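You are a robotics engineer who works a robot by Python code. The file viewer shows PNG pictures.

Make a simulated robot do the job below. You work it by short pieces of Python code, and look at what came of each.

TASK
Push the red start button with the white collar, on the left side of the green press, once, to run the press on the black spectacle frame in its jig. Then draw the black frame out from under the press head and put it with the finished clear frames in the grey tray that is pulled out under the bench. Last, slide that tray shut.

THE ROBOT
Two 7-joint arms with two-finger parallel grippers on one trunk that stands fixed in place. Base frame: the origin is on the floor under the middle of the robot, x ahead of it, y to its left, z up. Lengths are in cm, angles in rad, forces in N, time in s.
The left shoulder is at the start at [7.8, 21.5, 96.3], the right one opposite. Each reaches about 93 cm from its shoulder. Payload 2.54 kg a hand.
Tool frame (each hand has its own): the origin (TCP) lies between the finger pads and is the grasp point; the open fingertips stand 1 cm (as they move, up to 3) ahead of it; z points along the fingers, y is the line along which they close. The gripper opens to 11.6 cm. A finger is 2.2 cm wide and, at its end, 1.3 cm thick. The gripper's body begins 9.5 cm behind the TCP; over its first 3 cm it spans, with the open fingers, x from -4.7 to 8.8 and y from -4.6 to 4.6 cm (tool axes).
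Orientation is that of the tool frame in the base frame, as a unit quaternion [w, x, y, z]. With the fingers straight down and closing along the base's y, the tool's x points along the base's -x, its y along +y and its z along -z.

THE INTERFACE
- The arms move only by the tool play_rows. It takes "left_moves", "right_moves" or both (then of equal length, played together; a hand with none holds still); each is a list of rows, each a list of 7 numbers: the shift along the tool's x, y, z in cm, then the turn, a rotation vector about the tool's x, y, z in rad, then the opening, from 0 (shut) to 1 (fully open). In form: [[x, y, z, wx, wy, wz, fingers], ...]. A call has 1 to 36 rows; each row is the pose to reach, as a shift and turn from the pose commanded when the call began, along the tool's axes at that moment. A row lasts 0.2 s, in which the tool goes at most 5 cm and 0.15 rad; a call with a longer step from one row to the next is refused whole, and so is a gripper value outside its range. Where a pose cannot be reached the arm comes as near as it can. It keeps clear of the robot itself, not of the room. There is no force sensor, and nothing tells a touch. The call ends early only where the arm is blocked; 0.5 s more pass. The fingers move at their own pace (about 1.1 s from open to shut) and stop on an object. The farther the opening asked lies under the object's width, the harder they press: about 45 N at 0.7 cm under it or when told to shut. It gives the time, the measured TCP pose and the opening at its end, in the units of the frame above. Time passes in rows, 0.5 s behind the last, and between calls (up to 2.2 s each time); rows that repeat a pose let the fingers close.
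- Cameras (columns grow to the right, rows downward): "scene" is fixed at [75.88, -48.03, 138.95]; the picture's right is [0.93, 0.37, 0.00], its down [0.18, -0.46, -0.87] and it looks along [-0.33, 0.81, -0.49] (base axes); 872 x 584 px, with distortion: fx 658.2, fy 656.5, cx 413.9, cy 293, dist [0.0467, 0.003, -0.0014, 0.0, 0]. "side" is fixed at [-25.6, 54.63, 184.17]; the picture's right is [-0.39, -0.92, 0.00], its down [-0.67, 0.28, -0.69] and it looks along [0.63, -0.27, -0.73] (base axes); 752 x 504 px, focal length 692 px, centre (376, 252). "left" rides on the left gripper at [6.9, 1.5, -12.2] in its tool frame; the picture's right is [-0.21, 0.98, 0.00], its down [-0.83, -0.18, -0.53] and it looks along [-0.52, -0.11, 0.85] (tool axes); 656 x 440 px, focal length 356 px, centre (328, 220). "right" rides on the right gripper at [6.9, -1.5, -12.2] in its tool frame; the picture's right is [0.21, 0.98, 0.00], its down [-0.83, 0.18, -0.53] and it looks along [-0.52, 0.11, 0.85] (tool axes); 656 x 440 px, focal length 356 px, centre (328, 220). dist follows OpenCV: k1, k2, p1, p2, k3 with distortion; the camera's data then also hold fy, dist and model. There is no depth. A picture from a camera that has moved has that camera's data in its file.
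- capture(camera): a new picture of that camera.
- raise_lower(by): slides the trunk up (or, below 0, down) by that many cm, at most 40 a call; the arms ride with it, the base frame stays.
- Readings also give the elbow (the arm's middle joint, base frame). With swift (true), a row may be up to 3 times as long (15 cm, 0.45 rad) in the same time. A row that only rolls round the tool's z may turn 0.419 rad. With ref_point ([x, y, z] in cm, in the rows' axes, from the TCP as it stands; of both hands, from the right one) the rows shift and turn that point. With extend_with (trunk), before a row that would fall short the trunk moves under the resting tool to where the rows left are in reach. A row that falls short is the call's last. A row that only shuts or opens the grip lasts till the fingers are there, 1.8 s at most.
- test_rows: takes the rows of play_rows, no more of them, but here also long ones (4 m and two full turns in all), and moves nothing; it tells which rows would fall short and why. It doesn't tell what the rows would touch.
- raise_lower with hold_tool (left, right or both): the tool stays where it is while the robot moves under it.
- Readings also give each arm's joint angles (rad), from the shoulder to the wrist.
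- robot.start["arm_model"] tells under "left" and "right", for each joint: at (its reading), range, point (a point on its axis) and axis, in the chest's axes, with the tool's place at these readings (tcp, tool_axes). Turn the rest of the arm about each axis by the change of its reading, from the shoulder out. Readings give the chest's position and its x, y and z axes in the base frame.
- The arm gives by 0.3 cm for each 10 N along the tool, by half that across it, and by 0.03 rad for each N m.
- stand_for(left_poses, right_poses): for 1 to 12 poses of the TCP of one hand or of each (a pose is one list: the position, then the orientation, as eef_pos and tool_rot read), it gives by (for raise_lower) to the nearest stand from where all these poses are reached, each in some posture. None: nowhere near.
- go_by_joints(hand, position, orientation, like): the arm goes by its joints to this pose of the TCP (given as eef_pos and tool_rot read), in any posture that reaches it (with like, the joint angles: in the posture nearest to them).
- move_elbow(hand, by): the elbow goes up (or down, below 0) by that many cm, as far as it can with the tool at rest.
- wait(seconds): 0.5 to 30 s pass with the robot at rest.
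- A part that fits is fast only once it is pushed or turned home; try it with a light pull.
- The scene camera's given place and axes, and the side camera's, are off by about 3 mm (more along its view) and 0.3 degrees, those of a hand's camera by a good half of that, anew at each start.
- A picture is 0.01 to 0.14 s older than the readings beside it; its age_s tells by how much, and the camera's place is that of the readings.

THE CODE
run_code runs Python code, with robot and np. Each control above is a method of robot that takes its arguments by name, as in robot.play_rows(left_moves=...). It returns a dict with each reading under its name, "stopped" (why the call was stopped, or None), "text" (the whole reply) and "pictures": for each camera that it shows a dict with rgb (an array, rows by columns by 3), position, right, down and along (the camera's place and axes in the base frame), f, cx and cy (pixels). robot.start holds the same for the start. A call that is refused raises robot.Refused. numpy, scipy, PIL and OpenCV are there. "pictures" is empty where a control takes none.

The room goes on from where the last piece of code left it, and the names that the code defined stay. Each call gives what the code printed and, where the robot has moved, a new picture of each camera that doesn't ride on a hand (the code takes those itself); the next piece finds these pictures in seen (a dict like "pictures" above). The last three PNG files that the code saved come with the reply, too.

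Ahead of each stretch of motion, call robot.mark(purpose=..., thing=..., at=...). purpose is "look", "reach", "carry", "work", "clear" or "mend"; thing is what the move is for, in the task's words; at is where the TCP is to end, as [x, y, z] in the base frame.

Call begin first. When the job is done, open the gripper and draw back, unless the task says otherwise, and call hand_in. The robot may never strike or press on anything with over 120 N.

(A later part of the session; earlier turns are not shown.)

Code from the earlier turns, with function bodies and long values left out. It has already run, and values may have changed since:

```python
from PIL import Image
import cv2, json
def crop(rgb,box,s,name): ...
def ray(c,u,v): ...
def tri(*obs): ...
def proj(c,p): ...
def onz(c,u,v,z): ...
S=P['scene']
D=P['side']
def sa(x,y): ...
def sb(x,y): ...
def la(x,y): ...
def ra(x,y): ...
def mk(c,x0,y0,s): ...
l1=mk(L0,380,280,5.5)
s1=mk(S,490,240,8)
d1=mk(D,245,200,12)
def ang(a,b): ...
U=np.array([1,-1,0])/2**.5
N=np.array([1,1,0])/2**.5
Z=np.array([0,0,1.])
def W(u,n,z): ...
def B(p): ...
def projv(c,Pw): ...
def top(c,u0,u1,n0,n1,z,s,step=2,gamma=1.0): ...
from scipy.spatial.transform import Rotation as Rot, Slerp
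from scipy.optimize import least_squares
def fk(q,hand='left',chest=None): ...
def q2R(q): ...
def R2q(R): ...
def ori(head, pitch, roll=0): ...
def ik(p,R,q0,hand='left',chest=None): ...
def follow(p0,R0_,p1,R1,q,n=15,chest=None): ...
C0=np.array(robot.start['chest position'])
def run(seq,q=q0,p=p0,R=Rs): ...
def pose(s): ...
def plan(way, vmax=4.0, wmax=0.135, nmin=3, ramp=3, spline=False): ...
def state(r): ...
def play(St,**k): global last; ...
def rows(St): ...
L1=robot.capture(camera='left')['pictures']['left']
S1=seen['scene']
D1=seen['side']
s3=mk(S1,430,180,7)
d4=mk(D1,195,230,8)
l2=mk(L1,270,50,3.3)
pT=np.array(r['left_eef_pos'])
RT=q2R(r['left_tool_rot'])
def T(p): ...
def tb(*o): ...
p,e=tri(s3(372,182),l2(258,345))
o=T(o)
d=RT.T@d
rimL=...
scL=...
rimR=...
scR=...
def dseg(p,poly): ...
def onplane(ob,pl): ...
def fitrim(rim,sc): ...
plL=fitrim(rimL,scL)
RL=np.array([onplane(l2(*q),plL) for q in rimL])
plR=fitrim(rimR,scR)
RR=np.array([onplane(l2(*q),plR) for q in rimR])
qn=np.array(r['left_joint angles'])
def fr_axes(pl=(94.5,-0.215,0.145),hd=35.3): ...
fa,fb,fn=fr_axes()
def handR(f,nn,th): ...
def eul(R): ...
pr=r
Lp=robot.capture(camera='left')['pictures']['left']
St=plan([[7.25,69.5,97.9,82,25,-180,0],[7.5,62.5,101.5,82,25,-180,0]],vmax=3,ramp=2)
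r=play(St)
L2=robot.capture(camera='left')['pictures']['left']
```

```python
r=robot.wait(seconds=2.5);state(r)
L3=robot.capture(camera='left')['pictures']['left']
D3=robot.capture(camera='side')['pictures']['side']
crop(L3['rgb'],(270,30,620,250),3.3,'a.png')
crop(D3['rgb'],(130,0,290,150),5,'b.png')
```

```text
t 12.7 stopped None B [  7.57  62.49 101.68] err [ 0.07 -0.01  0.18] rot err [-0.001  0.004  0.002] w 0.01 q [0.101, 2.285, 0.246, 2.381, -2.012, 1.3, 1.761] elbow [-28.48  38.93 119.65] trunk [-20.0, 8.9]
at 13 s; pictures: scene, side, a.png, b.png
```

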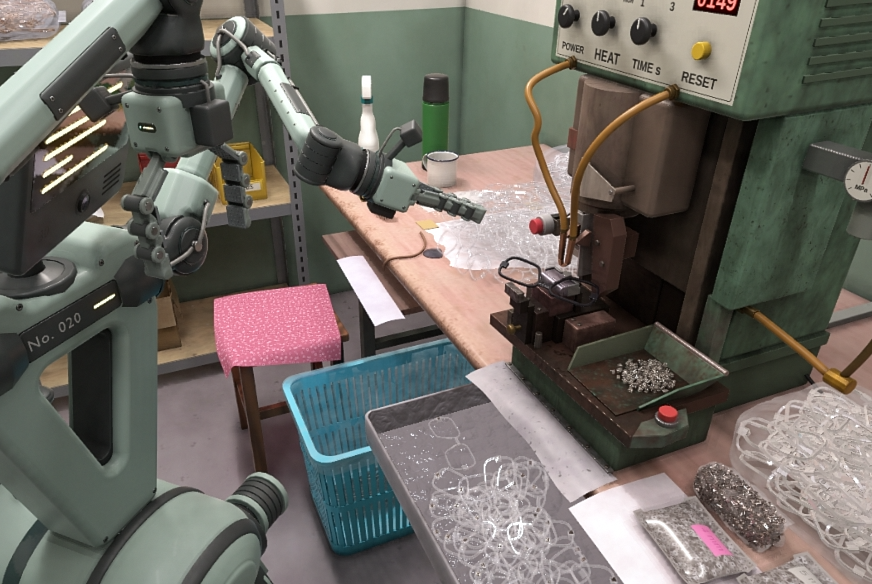

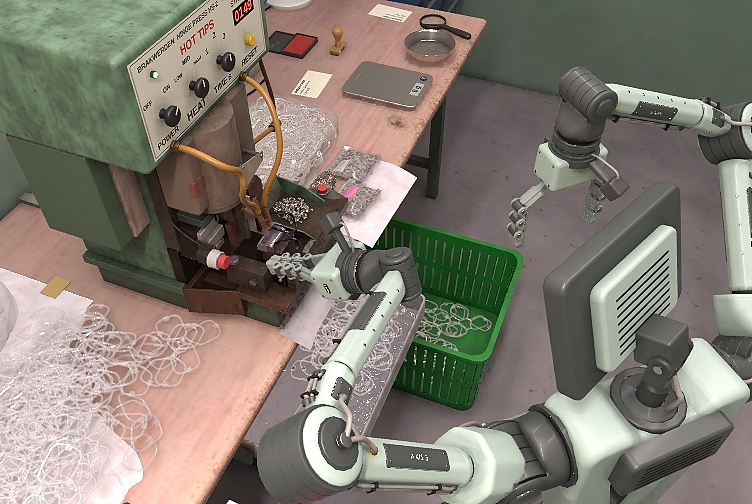

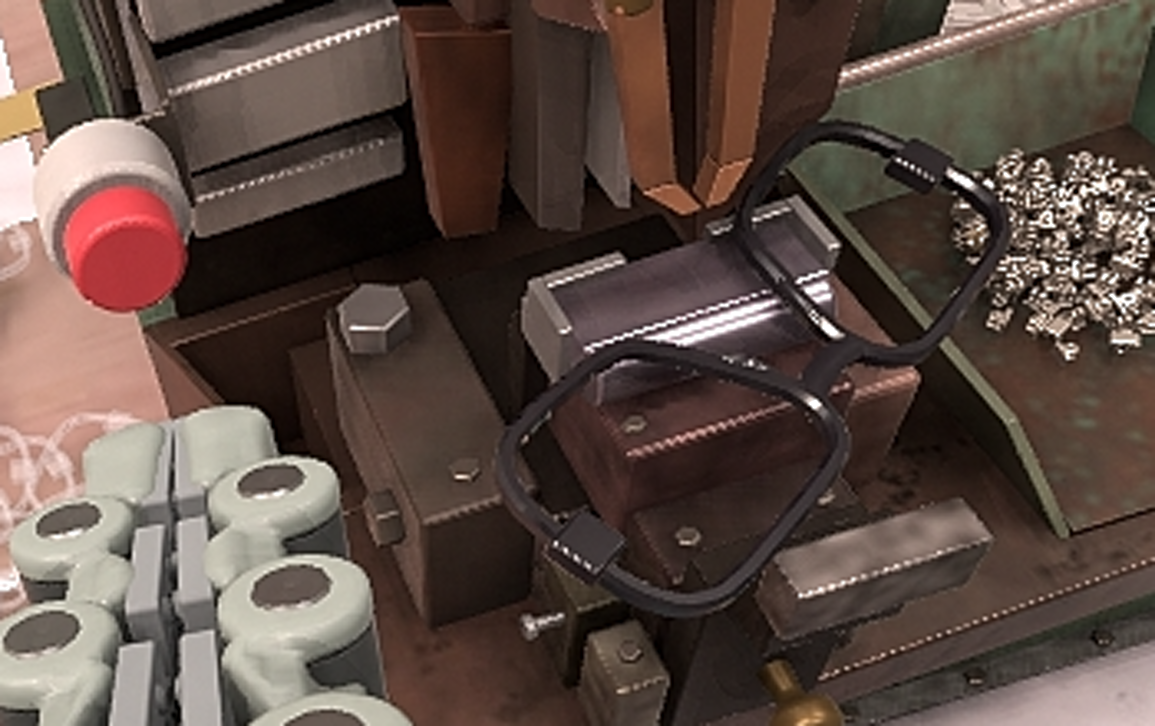

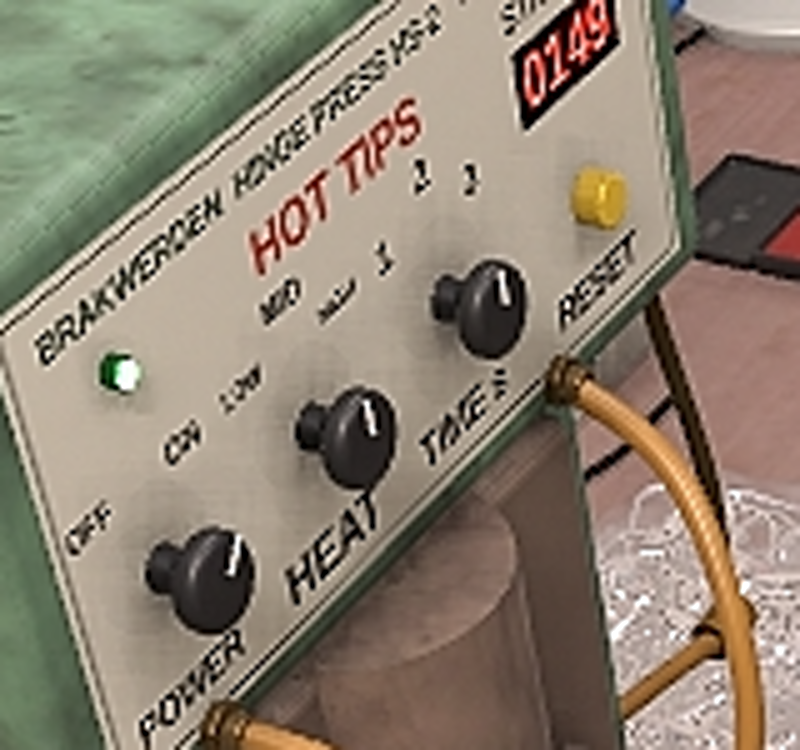

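```python
l3=mk(L3,270,30,3.3)
crop(Lp['rgb'],(480,180,656,400),4.5,'a.png')
lp=mk(Lp,0,0,1.6)
print('lug top',tb(l3(588,541),l2(645,472),lp(916,516)),tb(l3(588,541),lp(916,516),s1(115,186)))
print('post front bolt',tb(l3(630,649),l2(672,580),d1(570,905)))
print('post2 bolt',tb(l3(688,535),l2(734,466),lp(929,455)))
print('copper bolt',tb(l3(634,423),l2(682,354),lp(897,381)))
print('bolt long block',tb(l3(464,469),l2(507,399),lp(753,389)))
print('olive top bolt',tb(d1(410,822),l1(388,264)))
print('screw',tb(l3(529,627),l2(571,555),lp(797,495)))
# overlay of rim fit
im=cv2.resize(Lp['rgb'][180:400,480:656],None,fx=4.5,fy=4.5,interpolation=cv2.INTER_CUBIC)
for p in list(RL)+list(RR):
    x,y=(proj(Lp,p)-[480,180]+.5)*4.5-.5;cv2.circle(im,(int(x),int(y)),4,(0,255,0),-1)
Image.fromarray(im).save('a.png')
im=cv2.resize(L3['rgb'][30:250,270:620],None,fx=3.3,fy=3.3,interpolation=cv2.INTER_CUBIC)
for p in list(RL)+list(RR):
    x,y=(proj(L3,p)-[270,30]+.5)*3.3-.5;cv2.circle(im,(int(x),int(y)),3,(0,255,0),-1)
Image.fromarray(im).save('b.png')
im=cv2.resize(D['rgb'][200:280,245:325],None,fx=10,fy=10,interpolation=cv2.INTER_CUBIC)
for p in list(RL)+list(RR):
    x,y=(proj(D,p)-[245,200]+.5)*10-.5;cv2.circle(im,(int(x),int(y)),4,(0,255,0),-1)
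Image.fromarray(im).save('c.png')
A_=np.array([B(p) for p in list(RL)+list(RR)])
pl=np.linalg.lstsq(np.c_[np.ones(len(A_)),A_[:,0]-20,A_[:,1]-68],A_[:,2],rcond=None)[0];print(pl)
```

```text
lug top (array([14.21, 65.45, 95.28]), [0.11, 0.09, 0.07]) (array([14.06, 65.26, 95.64]), [0.15, 0.14, 0.05])
post front bolt (array([16.55, 67.05, 87.65]), [0.13, 0.01, 0.12])
post2 bolt (array([17.82, 67.7 , 90.71]), [0.08, 0.08, 0.01])
copper bolt (array([17.13, 69.46, 92.85]), [0.09, 0.09, 0.01])
bolt long block (array([14.21, 71.72, 90.14]), [0.09, 0.1, 0.01])
olive top bolt (array([16.84, 70.02, 88.26]), [0.09, 0.09])
screw (array([14.6 , 68.37, 87.72]), [0.11, 0.11, 0.01])
[94.46436602 -0.22309596  0.14042573]
at 13 s; pictures: a.png, b.png, c.png
```

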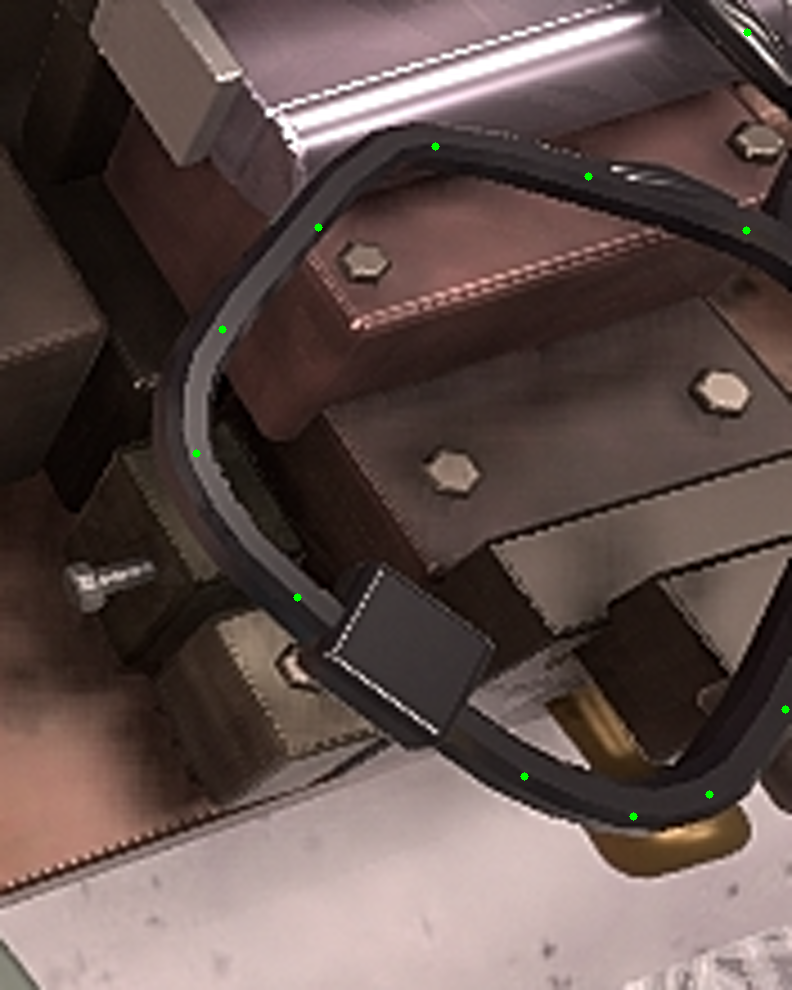

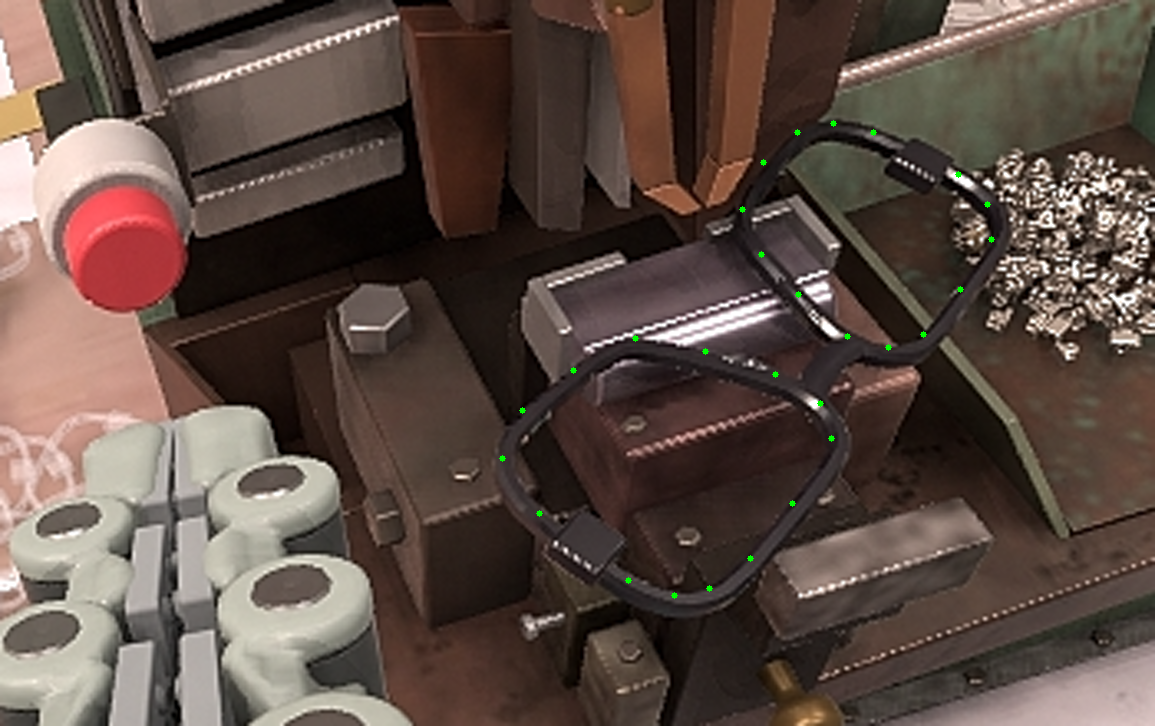

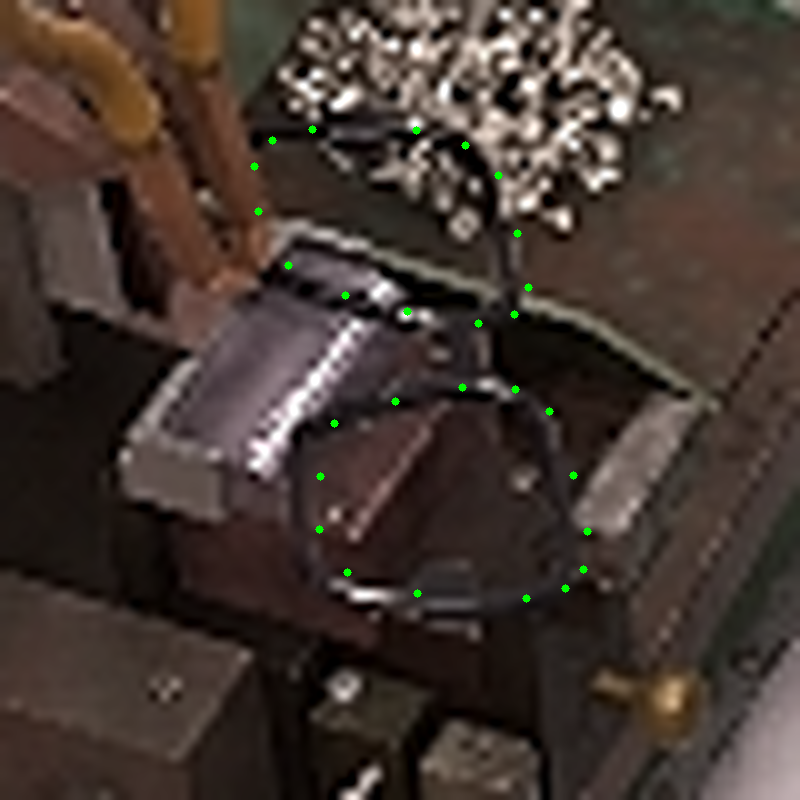

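```python
fa,fb,fn=fr_axes(pl)
def pinchR(a,b,nn,psi):
    psi=np.radians(psi);z=a*np.cos(psi)+b*np.sin(psi);y=-nn
    return np.column_stack([np.cross(y,z),y,z])
def planez(u,n): return pl[0]+pl[1]*(u-20)+pl[2]*(n-68)
qn=np.array(r['left_joint angles']);pT=np.array(r['left_eef_pos']);RT=q2R(r['left_tool_rot'])
G=W(14.5,65.0,planez(14.5,65.0)+0.05)
for psi in (40,50):
    RG=pinchR(fa,fb,fn,psi);print('psi',psi,eul(RG))
    pg=G-1.2*RG[:,2]
    ph=np.radians(60);b2=N*np.cos(ph)-Z*np.sin(ph);RP=pinchR(U,b2,np.cross(U,b2),psi);print('place',eul(RP))
    for dz in (0,-10):
        run([(pg-5*RG[:,2],RG,0),(pg,RG,0),(pg-7*N+Z,RG,0),(pg-14*N+Z-3*U,RG,0),(W(6,53,78),RP,dz/2),(W(4,55,58.5),RP,dz)],qn,pT,RT)
```

```text
psi 40 [ 74.08605893  -4.22490607 -75.83646352]
place [  22.76047627   33.82584497 -142.99549801]
[12.8  59.05 94.86] 0 [-0.66  2.47  0.37  2.51 -2.86  1.9   0.6 ] 1.91 elbow [-11.42  48.79 117.32]
[14.17 63.85 95.23] 0 [-0.51  2.57  0.17  2.45 -2.86  1.65  0.71] 1.69 elbow [-11.59  45.37 121.26]
[14.17 56.85 96.23] 0 [-0.78  2.42  0.61  2.51 -2.82  2.01  0.45] 2.29 elbow [-11.24  50.63 114.6 ]
[11.17 49.85 96.23] 0 [-0.66  2.57  0.81  2.51 -2.28  2.01  0.53] 7.58 elbow [ -8.5   47.15 119.4 ]
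[ 6. 53. 78.] 0.0 [-1.01  0.92  0.99  2.5  -1.82  0.79 -0.69] 9.57 elbow [-41.62  29.73  85.04]
[ 4.  55.  58.5] 0 [-0.75  0.6   0.45  2.14 -1.86  0.66 -1.31] 0.0 elbow [-37.02  22.51  74.53]
[12.8  59.05 94.86] 0 [-0.66  2.47  0.37  2.51 -2.86  1.9   0.6 ] 1.91 elbow [-11.42  48.79 117.32]
[14.17 63.85 95.23] 0 [-0.51  2.57  0.17  2.45 -2.86  1.65  0.71] 1.69 elbow [-11.59  45.37 121.26]
[14.17 56.85 96.23] 0 [-0.78  2.42  0.61  2.51 -2.82  2.01  0.45] 2.29 elbow [-11.24  50.63 114.6 ]
[11.17 49.85 96.23] 0 [-0.66  2.57  0.81  2.51 -2.28  2.01  0.53] 7.58 elbow [ -8.5   47.15 119.4 ]
[ 6. 53. 78.] -5.0 [-0.75  0.91  1.04  2.51 -1.71  1.06 -0.66] 8.12 elbow [-39.18  31.72  75.98]
[ 4.  55.  58.5] -10 [-0.68  0.56  0.68  2.33 -1.88  0.97 -1.13] 0.0 elbow [-35.67  22.62  62.96]
psi 50 [ 83.8443758   -6.5994174  -76.75927386]
place [  30.78973303   41.56076257 -138.06989481]
[13.84 58.88 94.61] 0 [-0.72  2.57  0.46  2.49 -2.68  2.01  0.67] 0.44 elbow [ -7.87  48.45 117.76]
[14.37 63.81 95.18] 0 [-0.71  2.48  0.41  2.37 -2.8   1.9   0.57] 0.29 elbow [-10.62  49.42 116.5 ]
[14.37 56.81 96.18] 0 [-0.68  2.57  0.54  2.51 -2.6   2.01  0.63] 1.03 elbow [ -8.42  47.73 118.7 ]
[11.37 49.81 96.18] 0 [-0.62  2.57  0.79  2.51 -2.21  2.01  0.57] 6.73 elbow [ -9.17  46.51 120.14]
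[ 6. 53. 78.] 0.0 [-1.04  1.08  1.06  2.51 -1.92  0.93 -0.46] 7.93 elbow [-40.94  34.19  87.96]
[ 4.  55.  58.5] 0 [-0.77  0.72  0.39  2.24 -2.29  0.69 -0.84] 0.92 elbow [-38.24  25.57  76.65]
[13.84 58.88 94.61] 0 [-0.72  2.57  0.46  2.49 -2.68  2.01  0.67] 0.44 elbow [ -7.87  48.45 117.76]
[14.37 63.81 95.18] 0 [-0.71  2.48  0.41  2.37 -2.8   1.9   0.57] 0.29 elbow [-10.62  49.42 116.5 ]
[14.37 56.81 96.18] 0 [-0.68  2.57  0.54  2.51 -2.6   2.01  0.63] 1.03 elbow [ -8.42  47.73 118.7 ]
[11.37 49.81 96.18] 0 [-0.62  2.57  0.79  2.51 -2.21  2.01  0.57] 6.73 elbow [ -9.17  46.51 120.14]
[ 6. 53. 78.] -5.0 [-0.83  1.1   1.12  2.51 -1.77  1.15 -0.45] 6.73 elbow [-39.38  36.27  81.11]
[ 4.  55.  58.5] -10 [-0.74  0.72  0.64  2.42 -2.14  0.98 -0.78] 0.81 elbow [-37.99  26.49  66.54]
at 13 s; pictures: none, as the robot has not moved
```

```python
def follow(p0,R0_,p1,R1,q,n=15,chest=None,hand='left'):
    sl=Slerp([0,1],Rot.from_matrix([R0_,R1]));e=0
    for s in np.linspace(0,1,n+1)[1:]:
        q,er=ik(p0+(p1-p0)*s,sl(s).as_matrix(),q,hand=hand,chest=chest);e=max(e,er)
    return q,e
def run(seq,q,p,R,hand='left'):
    for p1,R1,dz in seq:
        q,e=follow(p,R,p1,R1,q,chest=C0+Z*dz,hand=hand);p,R=p1,R1
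        print(B(p1),dz,q.round(2),round(e,2),'elbow',B(fk(q,hand,chest=C0+Z*dz)[2][3]),'wrist',B(fk(q,hand,chest=C0+Z*dz)[2][5]))
qr=np.array(r['right_joint angles']);pR=np.array(r['right_eef_pos']);RRt=q2R(r['right_tool_rot'])
print(r['right_eef_pos'],r['right_tool_rot'],B(r['right_elbow']))
flip=Rot.from_rotvec([0,0,np.pi]).as_matrix()
for psi in (60,):
  for F,mid in ((np.eye(3),ori(75,45,-35)),(flip,ori(100,45,70))):
    RG=pinchR(fa,fb,fn,psi)@F;print('psi',psi,eul(RG))
    pg=G-1.2*RG[:,2]
    ph=np.radians(62);b2=N*np.cos(ph)-Z*np.sin(ph);RP=pinchR(U,b2,np.cross(U,b2),psi)@F;print('place',eul(RP))
    for dz in (0,-10):
        run([(W(20,45,102),mid,0),(pg-5*RG[:,2],RG,0),(pg,RG,0),(pg-7*N+Z,RG,0),(pg-14*N+Z-3*U,RG,0),(W(6,53,78),RP,dz/2),(W(4,55,58.5),RP,dz),(W(8,50,66),RP,dz),(W(18,44,57),ori(85,35,eul(RP)[2]),dz),(W(18,66,57),ori(85,35,eul(RP)[2]),dz)],qr,pR,RRt,'right')
```

```text
[33.42, 0.29, 110.39] [0.0, -0.001, 1.0, 0.0] [ 44.81   1.97 118.92]
psi 60 [ 93.69252555  -8.78287053 -78.0807172 ]
place [  39.11623643   49.8763131  -133.23957715]
[ 20.  45. 102.] 0 [ 2.22  0.14 -1.48  1.85 -1.66  1.31 -2.44] 0.0 elbow [ 42.38   7.81 117.68] wrist [ 15.7   28.95 118.62]
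[14.89 58.89 94.37] 0 [ 2.43 -0.4  -2.19  1.81 -2.86  1.11 -1.86] 4.3 elbow [ 25.1   16.17 119.66] wrist [11.87 35.16 94.68]
[14.58 63.82 95.14] 0 [ 2.32 -0.4  -2.16  1.62 -2.86  0.97 -2.  ] 4.47 elbow [ 26.76  17.87 117.19] wrist [11.91 40.09 96.08]
[14.58 56.82 96.14] 0 [ 2.53 -0.4  -2.19  1.89 -2.86  1.14 -1.78] 4.42 elbow [ 23.48  14.55 121.59] wrist [11.86 33.13 95.52]
[11.58 49.82 96.14] 0 [ 2.64 -0.4  -2.12  2.11 -2.86  1.31 -1.69] 3.63 elbow [ 21.22  12.38 123.65] wrist [10.32 26.14 94.47]
[ 6. 53. 78.] 0.0 [ 2.   -0.4  -1.82  1.7  -1.99  1.28 -3.  ] 8.59 elbow [ 30.08  21.55 109.19] wrist [ 2.17 35.03 95.09]
[ 4.  55.  58.5] 0 [ 1.35 -0.4  -2.03  1.5  -2.56  1.28 -3.  ] 10.4 elbow [31.45 22.72 88.71] wrist [ 2.8  35.84 75.79]
[ 8. 50. 66.] 0 [ 1.63 -0.4  -1.96  1.68 -2.25  1.41 -3.  ] 10.16 elbow [32.06 23.41 97.65] wrist [ 2.83 34.2  83.9 ]
[18. 44. 57.] 0 [ 1.76 -0.4  -2.51  1.89 -2.86  1.07 -3.  ] 6.28 elbow [ 32.5   22.99 100.79] wrist [14.92 25.81 71.76]
[18. 66. 57.] 0 [ 1.64 -0.4  -2.48  1.21 -2.86  0.43 -3.  ] 6.45 elbow [32.66 23.21 96.93] wrist [21.13 44.25 72.77]
[ 20.  45. 102.] 0 [ 2.22  0.14 -1.48  1.85 -1.66  1.31 -2.44] 0.0 elbow [ 42.38   7.81 117.68] wrist [ 15.7   28.95 118.62]
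[14.89 58.89 94.37] 0 [ 2.43 -0.4  -2.19  1.81 -2.86  1.11 -1.86] 4.3 elbow [ 25.1   16.17 119.66] wrist [11.87 35.16 94.68]
[14.58 63.82 95.14] 0 [ 2.32 -0.4  -2.16  1.62 -2.86  0.97 -2.  ] 4.47 elbow [ 26.76  17.87 117.19] wrist [11.91 40.09 96.08]
[14.58 56.82 96.14] 0 [ 2.53 -0.4  -2.19  1.89 -2.86  1.14 -1.78] 4.42 elbow [ 23.48  14.55 121.59] wrist [11.86 33.13 95.52]
[11.58 49.82 96.14] 0 [ 2.64 -0.4  -2.12  2.11 -2.86  1.31 -1.69] 3.63 elbow [ 21.22  12.38 123.65] wrist [10.32 26.14 94.47]
[ 6. 53. 78.] -5.0 [ 2.17 -0.4  -1.79  1.71 -1.87  1.25 -3.  ] 8.67 elbow [ 28.22  19.7  108.94] wrist [ 1.32 34.55 94.26]
[ 4.  55.  58.5] -10 [ 1.65 -0.4  -1.91  1.63 -2.29  1.29 -3.  ] 10.27 elbow [32.   23.4  88.34] wrist [ 2.93 36.1  75.95]
[ 8. 50. 66.] -10 [ 1.97 -0.4  -1.84  1.74 -1.98  1.35 -3.  ] 10.02 elbow [30.4  21.85 98.18] wrist [ 2.16 33.91 83.44]
[18. 44. 57.] -10 [ 2.01 -0.3  -2.38  2.08 -2.85  1.03 -2.99] 6.16 elbow [33.87 20.11 99.28] wrist [16.32 24.82 70.48]
[18. 66. 57.] -10 [ 1.85 -0.4  -2.43  1.34 -2.86  0.44 -3.  ] 4.16 elbow [31.97 22.63 93.83] wrist [20.6  44.42 70.27]
psi 60 [  93.69252555   -8.78287053 -258.0807172 ]
place [  39.11623643   49.8763131  -313.23957715]
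[ 20.  45. 102.] 0 [ 2.12  0.29 -1.46  1.86 -1.51  1.06 -1.14] 0.0 elbow [ 46.92   4.86 114.55] wrist [ 22.89  28.64 118.62]
[14.89 58.89 94.37] 0 [ 0.38 -0.4  -0.72  1.79 -2.86  0.6  -1.61] 2.38 elbow [19.48 10.13 67.58] wrist [19.57 36.07 89.64]
[14.58 63.82 95.14] 0 [ 0.57 -0.4  -0.74  1.59 -2.86  0.52 -1.48] 2.71 elbow [23.12 13.81 70.58] wrist [19.82 41.03 90.77]
[14.58 56.82 96.14] 0 [ 0.37 -0.4  -0.72  1.87 -2.86  0.67 -1.61] 2.7 elbow [19.19  9.83 67.39] wrist [19.64 34.09 91.29]
[11.58 49.82 96.14] 0 [ 0.11 -0.4  -0.78  2.1  -2.86  0.73 -1.76] 3.36 elbow [13.64  4.41 65.15] wrist [17.22 27.28 90.12]
[ 6. 53. 78.] 0.0 [ 1.58 -0.4  -1.57  1.54 -2.22  1.65 -0.38] 6.55 elbow [31.93 23.47 96.67] wrist [ 1.67 39.1  96.59]
[ 4.  55.  58.5] 0 [ 0.92 -0.4  -1.66  1.33 -2.86  1.52 -0.56] 6.47 elbow [27.26 18.79 77.16] wrist [ 0.3 39.6 76.9]
[ 8. 50. 66.] 0 [ 0.98 -0.4  -1.57  1.49 -2.84  1.84 -0.58] 6.2 elbow [28.15 19.7  78.92] wrist [-0.3  37.75 83.85]
[18. 44. 57.] 0 [ 1.75 -0.4  -2.51  1.89 -2.86  1.08  0.13] 1.75 elbow [ 32.51  23.   100.65] wrist [14.83 25.82 71.69]
[18. 66. 57.] 0 [ 1.37 -0.4  -2.23  1.01 -2.73  0.59 -0.59] 1.39 elbow [31.69 22.7  88.96] wrist [16.33 46.83 70.49]
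[ 20.  45. 102.] 0 [ 2.12  0.29 -1.46  1.86 -1.51  1.06 -1.14] 0.0 elbow [ 46.92   4.86 114.55] wrist [ 22.89  28.64 118.62]
[14.89 58.89 94.37] 0 [ 0.38 -0.4  -0.72  1.79 -2.86  0.6  -1.61] 2.38 elbow [19.48 10.13 67.58] wrist [19.57 36.07 89.64]
[14.58 63.82 95.14] 0 [ 0.57 -0.4  -0.74  1.59 -2.86  0.52 -1.48] 2.71 elbow [23.12 13.81 70.58] wrist [19.82 41.03 90.77]
[14.58 56.82 96.14] 0 [ 0.37 -0.4  -0.72  1.87 -2.86  0.67 -1.61] 2.7 elbow [19.19  9.83 67.39] wrist [19.64 34.09 91.29]
[11.58 49.82 96.14] 0 [ 0.11 -0.4  -0.78  2.1  -2.86  0.73 -1.76] 3.36 elbow [13.64  4.41 65.15] wrist [17.22 27.28 90.12]
[ 6. 53. 78.] -5.0 [ 1.82 -0.4  -1.57  1.52 -1.98  1.57 -0.36] 5.48 elbow [31.22 22.76 99.35] wrist [ 1.48 39.18 96.9 ]
[ 4.  55.  58.5] -10 [ 1.1  -0.4  -1.57  1.47 -2.71  1.65 -0.55] 6.98 elbow [29.56 21.1  72.33] wrist [ 0.96 39.2  76.06]
[ 8. 50. 66.] -10 [ 1.47 -0.4  -1.57  1.58 -2.32  1.79 -0.38] 6.75 elbow [31.81 23.35 83.18] wrist [ 0.97 37.73 84.39]
[18. 44. 57.] -10 [ 1.74 -0.07 -2.21  2.08 -2.86  1.14 -0.25] 2.54 elbow [42.27 17.46 91.28] wrist [16.32 24.83 70.49]
[18. 66. 57.] -10 [ 1.5  -0.29 -1.99  1.22 -2.58  0.73 -0.83] 0.0 elbow [35.55 21.87 83.42] wrist [16.33 46.83 70.48]
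at 13 s; pictures: none, as the robot has not moved
```

```python
def rz(d): return Rot.from_rotvec([0,0,np.radians(d)]).as_matrix()
for psi in (0,10,20,28):
    RG=pinchR(fa,fb,fn,psi);print('psi',psi,eul(RG).round(1))
    pg=G-1.2*RG[:,2]
    run([(pg-4.5*RG[:,2],RG,0),(pg,RG,0),(pg+W(-1,-3,1),rz(-12)@RG,0),(pg+W(-5,-8,1.5),rz(-35)@RG,0),(W(6,55,80),ori(10,25,-120),0),(W(7,55,59),ori(8,35,-150),0)],qn,pT,RT)
```

```text
psi 0 [ 35.3   5.8 -76.4]
[ 9.87 61.72 95.89] 0 [-1.15  1.18  1.32  2.44 -2.39  0.44 -1.  ] 2.63 elbow [-40.49  36.67  91.26] wrist [-9.21 48.21 98.24]
[13.53 64.31 95.44] 0 [-0.57  1.24  0.78  2.35 -2.41  0.57 -1.09] 0.0 elbow [-36.49  41.32  87.15] wrist [-5.56 50.8  97.79]
[12.53 61.31 96.44] 0 [-0.55  1.12  0.87  2.31 -1.75  0.56 -1.74] 0.0 elbow [-36.79  39.16  84.  ] wrist [-8.95 52.06 98.8 ]
[ 8.53 56.31 96.94] 0 [-0.29  0.93  0.89  2.16 -1.07  1.05 -2.4 ] 0.0 elbow [-33.31  38.03  77.16] wrist [-14.86  56.19  99.3 ]
[ 6. 55. 80.] 0 [-0.59  0.74  0.87  2.3  -1.46  1.07 -1.63] 0.0 elbow [-36.15  29.16  75.02] wrist [-14.97  51.3   89.93]
[ 7. 55. 59.] 0 [-0.53  0.57  0.45  2.03 -1.73  0.99 -1.44] 0.0 elbow [-32.84  25.39  70.52] wrist [-12.06  52.32  72.48]
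psi 10 [ 45.    3.3 -75.6]
[10.48 60.97 95.65] 0 [-1.01  1.23  1.13  2.51 -2.8   0.66 -0.66] 3.19 elbow [-39.14  38.76  90.38] wrist [-6.45 45.59 97.11]
[13.65 64.15 95.39] 0 [-0.53  1.31  0.65  2.43 -2.86  0.76 -0.67] 0.74 elbow [-35.71  42.92  88.76] wrist [-2.93 47.55 96.75]
[12.65 61.15 96.39] 0 [-0.52  1.11  0.79  2.43 -2.3   0.6  -1.26] 0.0 elbow [-36.47  39.16  83.34] wrist [-7.01 48.36 97.75]
[ 8.65 56.15 96.89] 0 [-0.43  0.89  0.96  2.3  -1.24  0.85 -2.27] 0.0 elbow [-35.01  35.19  76.98] wrist [-14.45  52.06  98.26]
[ 6. 55. 80.] 0 [-0.61  0.75  0.87  2.3  -1.45  1.05 -1.63] 0.0 elbow [-36.63  29.21  75.65] wrist [-14.97  51.3   89.93]
[ 7. 55. 59.] 0 [-0.54  0.59  0.45  2.03 -1.72  0.98 -1.44] 0.0 elbow [-33.2   25.65  70.89] wrist [-12.06  52.32  72.48]
psi 20 [ 54.7   0.8 -75.3]
[11.21 60.35 95.4 ] 0 [ 0.38 -0.03  0.56  2.51 -2.74  1.38 -2.16] 3.97 elbow [ 0.64 30.98 64.59] wrist [-2.8  44.82 95.52]
[13.81 64.02 95.34] 0 [ 0.3   0.15  0.39  2.48 -2.86  1.26 -1.9 ] 2.87 elbow [-5.41 33.4  64.07] wrist [-0.27 45.16 95.63]
[12.81 61.02 96.34] 0 [ 0.21  0.35  0.5   2.51 -2.49  1.26 -1.83] 0.16 elbow [-12.89  35.88  65.02] wrist [-4.49 45.26 96.67]
[ 8.81 56.02 96.84] 0 [ 0.03  0.51  0.85  2.43 -1.69  1.24 -2.07] 0.14 elbow [-21.16  35.17  66.65] wrist [-13.31  48.09  97.17]
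[ 6. 55. 80.] 0 [-0.3   0.54  0.84  2.3  -1.59  1.38 -1.61] 0.0 elbow [-28.63  28.98  68.12] wrist [-14.97  51.3   89.93]
[ 7. 55. 59.] 0 [-0.42  0.4   0.53  2.03 -1.82  1.19 -1.49] 0.0 elbow [-28.08  22.82  66.66] wrist [-12.06  52.32  72.48]
psi 28 [ 62.5  -1.2 -75.3]
[11.86 59.95 95.2 ] 0 [-0.37  2.57  0.11  2.51 -2.86  1.47  0.69] 4.27 elbow [-14.31  42.8  123.26] wrist [ 6.11 40.2  96.11]
[13.95 63.94 95.29] 0 [-0.32  2.57  0.07  2.48 -2.86  1.36  0.68] 4.05 elbow [-15.32  41.88 123.8 ] wrist [ 6.   41.61 97.24]
[12.95 60.94 96.29] 0 [ 0.63 -0.37  0.73  2.51 -2.78  1.52 -2.55] 3.67 elbow [12.89 27.3  70.5 ] wrist [-2.19 44.64 95.64]
[ 8.95 55.94 96.79] 0 [ 0.71 -0.1   1.04  2.51 -2.15  2.01 -2.37] 1.74 elbow [ 8.25 36.2  70.67] wrist [-12.09  45.7   96.28]
[ 6. 55. 80.] 0 [-0.    0.3   0.89  2.3  -1.75  1.75 -1.65] 0.32 elbow [-17.32  29.93  63.5 ] wrist [-14.97  51.3   89.93]
[ 7. 55. 59.] 0 [-0.32  0.25  0.61  2.03 -1.91  1.36 -1.55] 0.0 elbow [-23.19  21.24  64.09] wrist [-12.06  52.32  72.48]
at 13 s; pictures: none, as the robot has not moved
```

```python
O=W(20.24,68.22,planez(20.24,68.22))
def ab(p): return np.array([(p-O)@fa,(p-O)@fb,(p-O)@fn]).round(2)
lq=mk(Lp,480,180,4.5)
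for q in [(420,140),(360,175),(300,240),(240,305),(200,365),(183,420),(192,475),(230,540),(290,600),(383,567),(493,645),(438,733),(333,653),(520,780),(630,812)]:
    p=onplane(lq(*q),pl);print(q,ab(p),B(p))
print('cheek',tb(l3(527,288),l2(572,222),lp(806,281)),tb(l3(556,335),l2(600,268),lp(847,320)))
for psi in (0,-8):
    RG=pinchR(fa,fb,fn,psi);eG=eul(RG)
    G=O-5.7*fa+2.8*fb
    pg=G-1.2*RG[:,2]
    print(psi,'grasp',B(pg),eG.round(1))
    pre=B(pg-4.5*RG[:,2])
    way=[[6.5,62,99,*( (np.array([82,25,-180])+eG)/2),0.1],[*pre,*eG,0.2],[*B(pg),*eG,0.2],
         [*(B(pg)+[-0.5,-3,0.8]),eG[0]-10,eG[1],eG[2],0],[*(B(pg)+[-4,-10,1]),2,8,-82,0],[8,55,80,0,15,-90,0],[12,55,61,0,20,-90,0]]
    t=robot.test_rows(left_moves=rows(np.array(way)));print(t['text'])
```

```text
(420, 140) [-2.2   3.11  0.  ] [16.76 69.46 95.39]
(360, 175) [-2.94  3.37  0.  ] [16.03 69.25 95.53]
(300, 240) [-3.93  3.49  0.  ] [15.16 68.77 95.65]
(240, 305) [-4.88  3.6   0.  ] [14.33 68.32 95.78]
(200, 365) [-5.63  3.6   0.  ] [13.72 67.89 95.85]
(183, 420) [-6.17  3.48  0.  ] [13.34 67.48 95.88]
(192, 475) [-6.55  3.2   0.  ] [13.18 67.04 95.85]
(230, 540) [-6.83  2.72  0.  ] [13.22 66.49 95.77]
(290, 600) [-6.95  2.14  0.  ] [13.44 65.95 95.64]
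(383, 567) [-6.19  1.69  0.  ] [14.29 66.02 95.46]
(493, 645) [-6.18  0.77  0.  ] [14.8  65.29 95.24]
(438, 733) [-7.12  0.83  0.  ] [14.01 64.8  95.35]
(333, 653) [-7.1  1.7  0. ] [13.55 65.51 95.55]
(520, 780) [-7.02  0.21  0.  ] [14.43 64.36 95.2 ]
(630, 812) [-6.67 -0.51  0.  ] [15.1  63.97 94.99]
cheek (array([16.16, 73.15, 93.84]), [0.07, 0.1, 0.11]) (array([15.86, 70.9 , 94.66]), [0.11, 0.12, 0.06])
0 grasp [13.12 66.51 95.79] [ 35.3   5.8 -76.4]
left hand would fall short: row 1, 2 (row 1: joint 4 at its end (1 is at the shoulder); short by 1.5 cm and 0.559 rad; another posture of the arm reaches the last pose; with extend_with the robot looks for a place from which the rows are in reach)
-8 grasp [13.04 66.65 95.83] [ 27.5   7.6 -77.3]
left hand would fall short: row 1, 2 (row 1: joint 4 at its end (1 is at the shoulder); short by 1.5 cm and 0.576 rad; another posture of the arm reaches the last pose; with extend_with the robot looks for a place from which the rows are in reach)
at 13 s; pictures: scene, side
```

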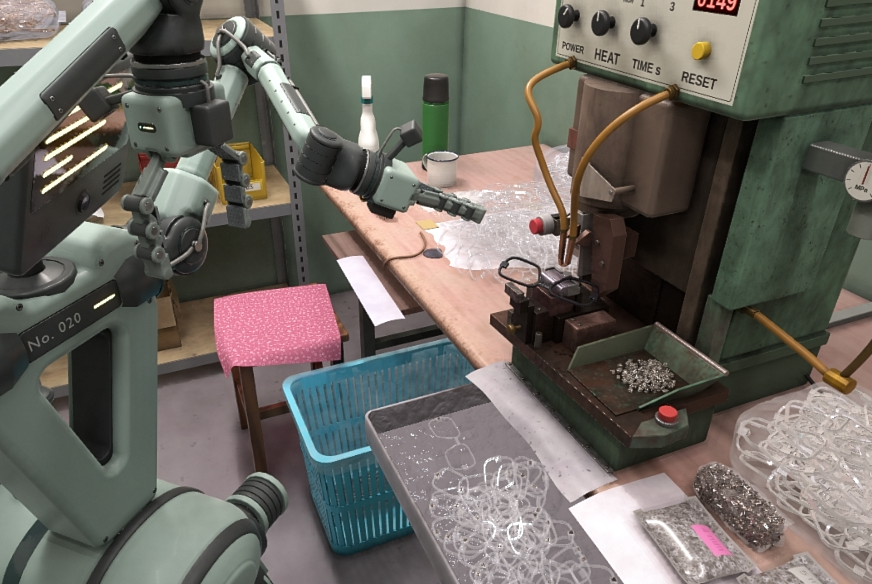

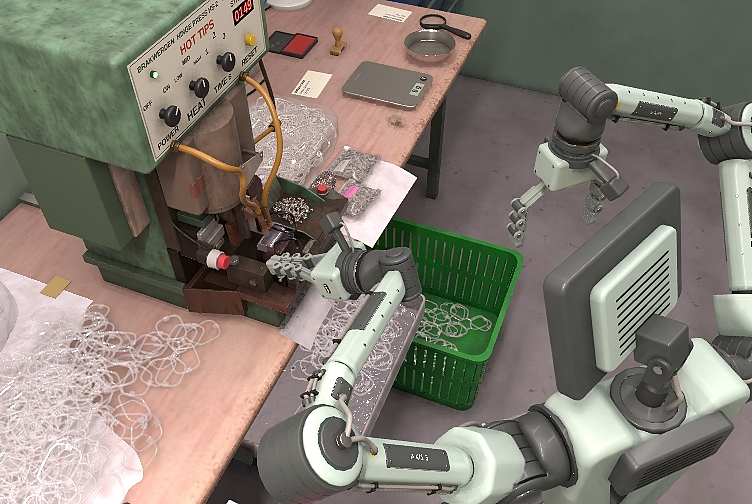

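```python
psi=-8
RG=pinchR(fa,fb,fn,psi);eG=eul(RG)
G=O-5.6*fa+2.95*fb
pg=G-1.2*RG[:,2]
pre=B(pg-4.6*RG[:,2]);print(B(pg),pre,eG)
St=plan([[7.3,63.2,100.3,50,27,-140,0.08],[7.6,64.0,97.8,30,17,-100,0.17],[*pre,*eG,0.22]],wmax=0.135,ramp=2)
q=qn
for s in St:
    q,e=ik(*pose(s),q);f_=fk(q)[2]
    print(s.round(1),q.round(2),round(e,2),B(f_[3]),np.linalg.norm(f_[5]-f_[1]).round(1))
t=robot.test_rows(left_moves=rows(St));print(t['text'])
way=[[*B(pg),*eG,0.2],[*(B(pg)+[-0.5,-3,0.8]),eG[0]-8,eG[1],eG[2],0],[*(B(pg)+[-4,-11,1]),2,8,-82,0],[8,55,80,0,15,-90,0],[12,55,61,0,20,-90,0]]
t=robot.test_rows(left_moves=rows(np.vstack([St,way])));print(t['text'])
```

```text
[13.04 66.83 95.85] [ 8.99 64.73 96.46] [ 27.45727246   7.58808406 -77.29332656]
[   7.5   62.5  101.5   79.8   25.3 -177.8    0. ] [ 0.13  2.25  0.23  2.39 -2.03  1.28  1.68] 0.0 [-29.47  39.18 118.74] 29.1
[   7.4   62.6  101.4   75.6   25.9 -173.4    0. ] [ 0.2   2.19  0.16  2.4  -2.03  1.22  1.51] 0.0 [-31.34  39.15 116.95] 28.9
[   7.4   62.7  101.3   71.5   26.3 -168.9    0. ] [ 0.29  2.14  0.09  2.4  -2.03  1.16  1.33] 0.0 [-32.97  38.99 115.26] 28.8
[   7.4   62.8  101.2   67.5   26.6 -164.2    0. ] [ 0.38  2.11  0.01  2.4  -2.03  1.1   1.16] 0.0 [-34.34  38.63 113.79] 28.8
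[   7.3   62.8  101.    63.7   26.8 -159.5    0. ] [ 0.46  2.09 -0.08  2.39 -2.01  1.02  0.99] 0.0 [-35.48  38.04 112.71] 28.9
[   7.3   62.9  100.9   60.    26.9 -154.6    0. ] [ 0.54  2.09 -0.18  2.39 -1.98  0.93  0.82] 0.0 [-36.39  37.27 112.04] 29.2
[   7.3   63.   100.7   56.4   27.  -149.6    0.1] [ 0.61  2.1  -0.26  2.38 -1.95  0.84  0.64] 0.0 [-37.1   36.43 111.68] 29.5
[   7.3   63.1  100.5   52.9   27.  -144.5    0.1] [ 0.65  2.11 -0.33  2.36 -1.91  0.76  0.46] 0.0 [-37.64  35.64 111.48] 30.0
[   7.3   63.2  100.3   49.6   27.  -139.3    0.1] [ 0.69  2.13 -0.39  2.34 -1.85  0.68  0.27] 0.0 [-38.05  35.   111.35] 30.5
[   7.3   63.3  100.    46.3   26.6 -134.1    0.1] [ 0.72  2.13 -0.45  2.33 -1.79  0.6   0.07] 0.0 [-38.42  34.48 111.13] 31.0
[   7.3   63.4   99.7   43.    25.8 -128.9    0.1] [ 0.75  2.14 -0.52  2.32 -1.73  0.52 -0.13] 0.0 [-38.79  34.09 110.76] 31.4
[   7.4   63.5   99.4   39.7   24.5 -123.7    0.1] [ 0.79  2.14 -0.59  2.3  -1.67  0.45 -0.35] 0.0 [-39.17  33.87 110.18] 31.8
[   7.4   63.6   99.    36.7   22.9 -118.3    0.1] [ 0.84  2.12 -0.66  2.29 -1.59  0.39 -0.58] 0.0 [-39.58  33.89 109.23] 32.2
[   7.4   63.7   98.6   34.    21.2 -112.7    0.1] [ 0.9   2.1  -0.75  2.28 -1.51  0.34 -0.83] 0.0 [-40.04  34.13 107.82] 32.6
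[   7.5   63.8   98.2   31.7   19.2 -106.7    0.2] [ 0.98  2.07 -0.84  2.26 -1.43  0.32 -1.08] 0.0 [-40.47  34.46 106.15] 32.9
[   7.6   64.    97.8   30.1   17.1 -100.4    0.2] [ 1.06  2.04 -0.93  2.26 -1.38  0.29 -1.3 ] 0.0 [-40.78  34.77 104.59] 33.2
[  7.8  64.2  97.4  29.   14.8 -93.8   0.2] [ 1.12  2.02 -1.02  2.25 -1.35  0.25 -1.49] 0.0 [-40.94  35.1  103.28] 33.3
[  8.2  64.4  97.   28.1  12.1 -87.2   0.2] [ 1.19  2.   -1.11  2.25 -1.34  0.2  -1.66] 0.0 [-40.97  35.57 102.05] 33.4
[  8.7  64.6  96.7  27.6   9.1 -80.6   0.2] [ 1.24  1.97 -1.2   2.25 -1.35  0.13 -1.81] 0.0 [-40.88  36.1  100.99] 33.5
[  9.   64.7  96.5  27.5   7.6 -77.3   0.2] [ 1.26  1.96 -1.24  2.25 -1.38  0.09 -1.87] 0.0 [-40.8   36.35 100.66] 33.5
every row is in reach
every row is in reach
at 13 s; pictures: scene, side
```

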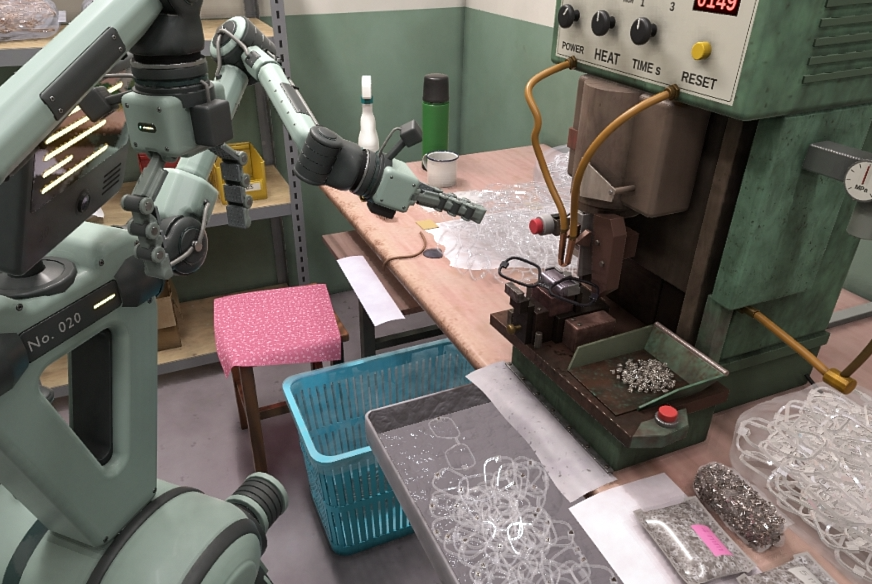

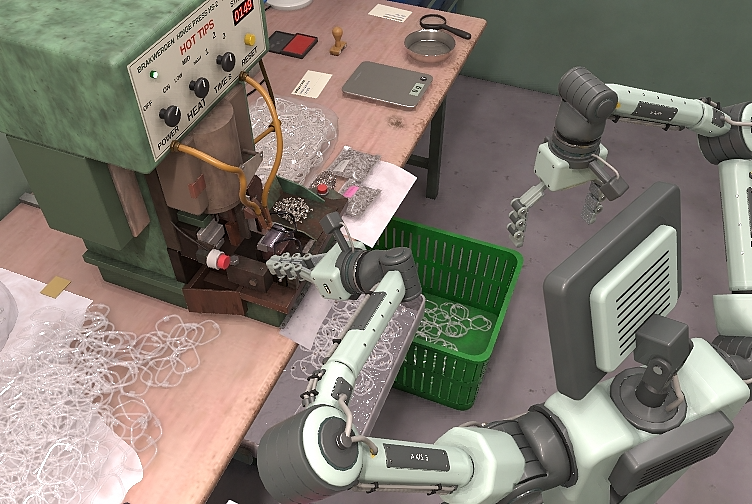

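```python
robot.mark(purpose='reach',thing='black spectacle frame',at=[float(x) for x in pg])
r=play(St)
L4=robot.capture(camera='left')['pictures']['left']
S4=robot.capture(camera='scene')['pictures']['scene']
D4=robot.capture(camera='side')['pictures']['side']
im=cv2.resize(L4['rgb'],None,fx=1.8,fy=1.8,interpolation=cv2.INTER_CUBIC)
for p in list(RL)+list(RR):
    x,y=(proj(L4,p)+.5)*1.8-.5;cv2.circle(im,(int(x),int(y)),2,(0,255,0),-1)
Image.fromarray(im).save('a.png')
crop(S4['rgb'],(430,210,610,330),6,'b.png')
crop(D4['rgb'],(220,205,340,325),7,'c.png')
```

```text
t 17.9 stopped None B [ 9.22 64.8  96.6 ] err [0.23 0.07 0.14] rot err [0.002 0.001 0.   ] w 2.48 q [1.223, 1.962, -1.208, 2.243, -1.354, 0.08, -1.883] elbow [-40.45  36.49 101.12] trunk [-20.0, 8.9]
at 18 s; pictures: scene, side, a.png, b.png, c.png
```

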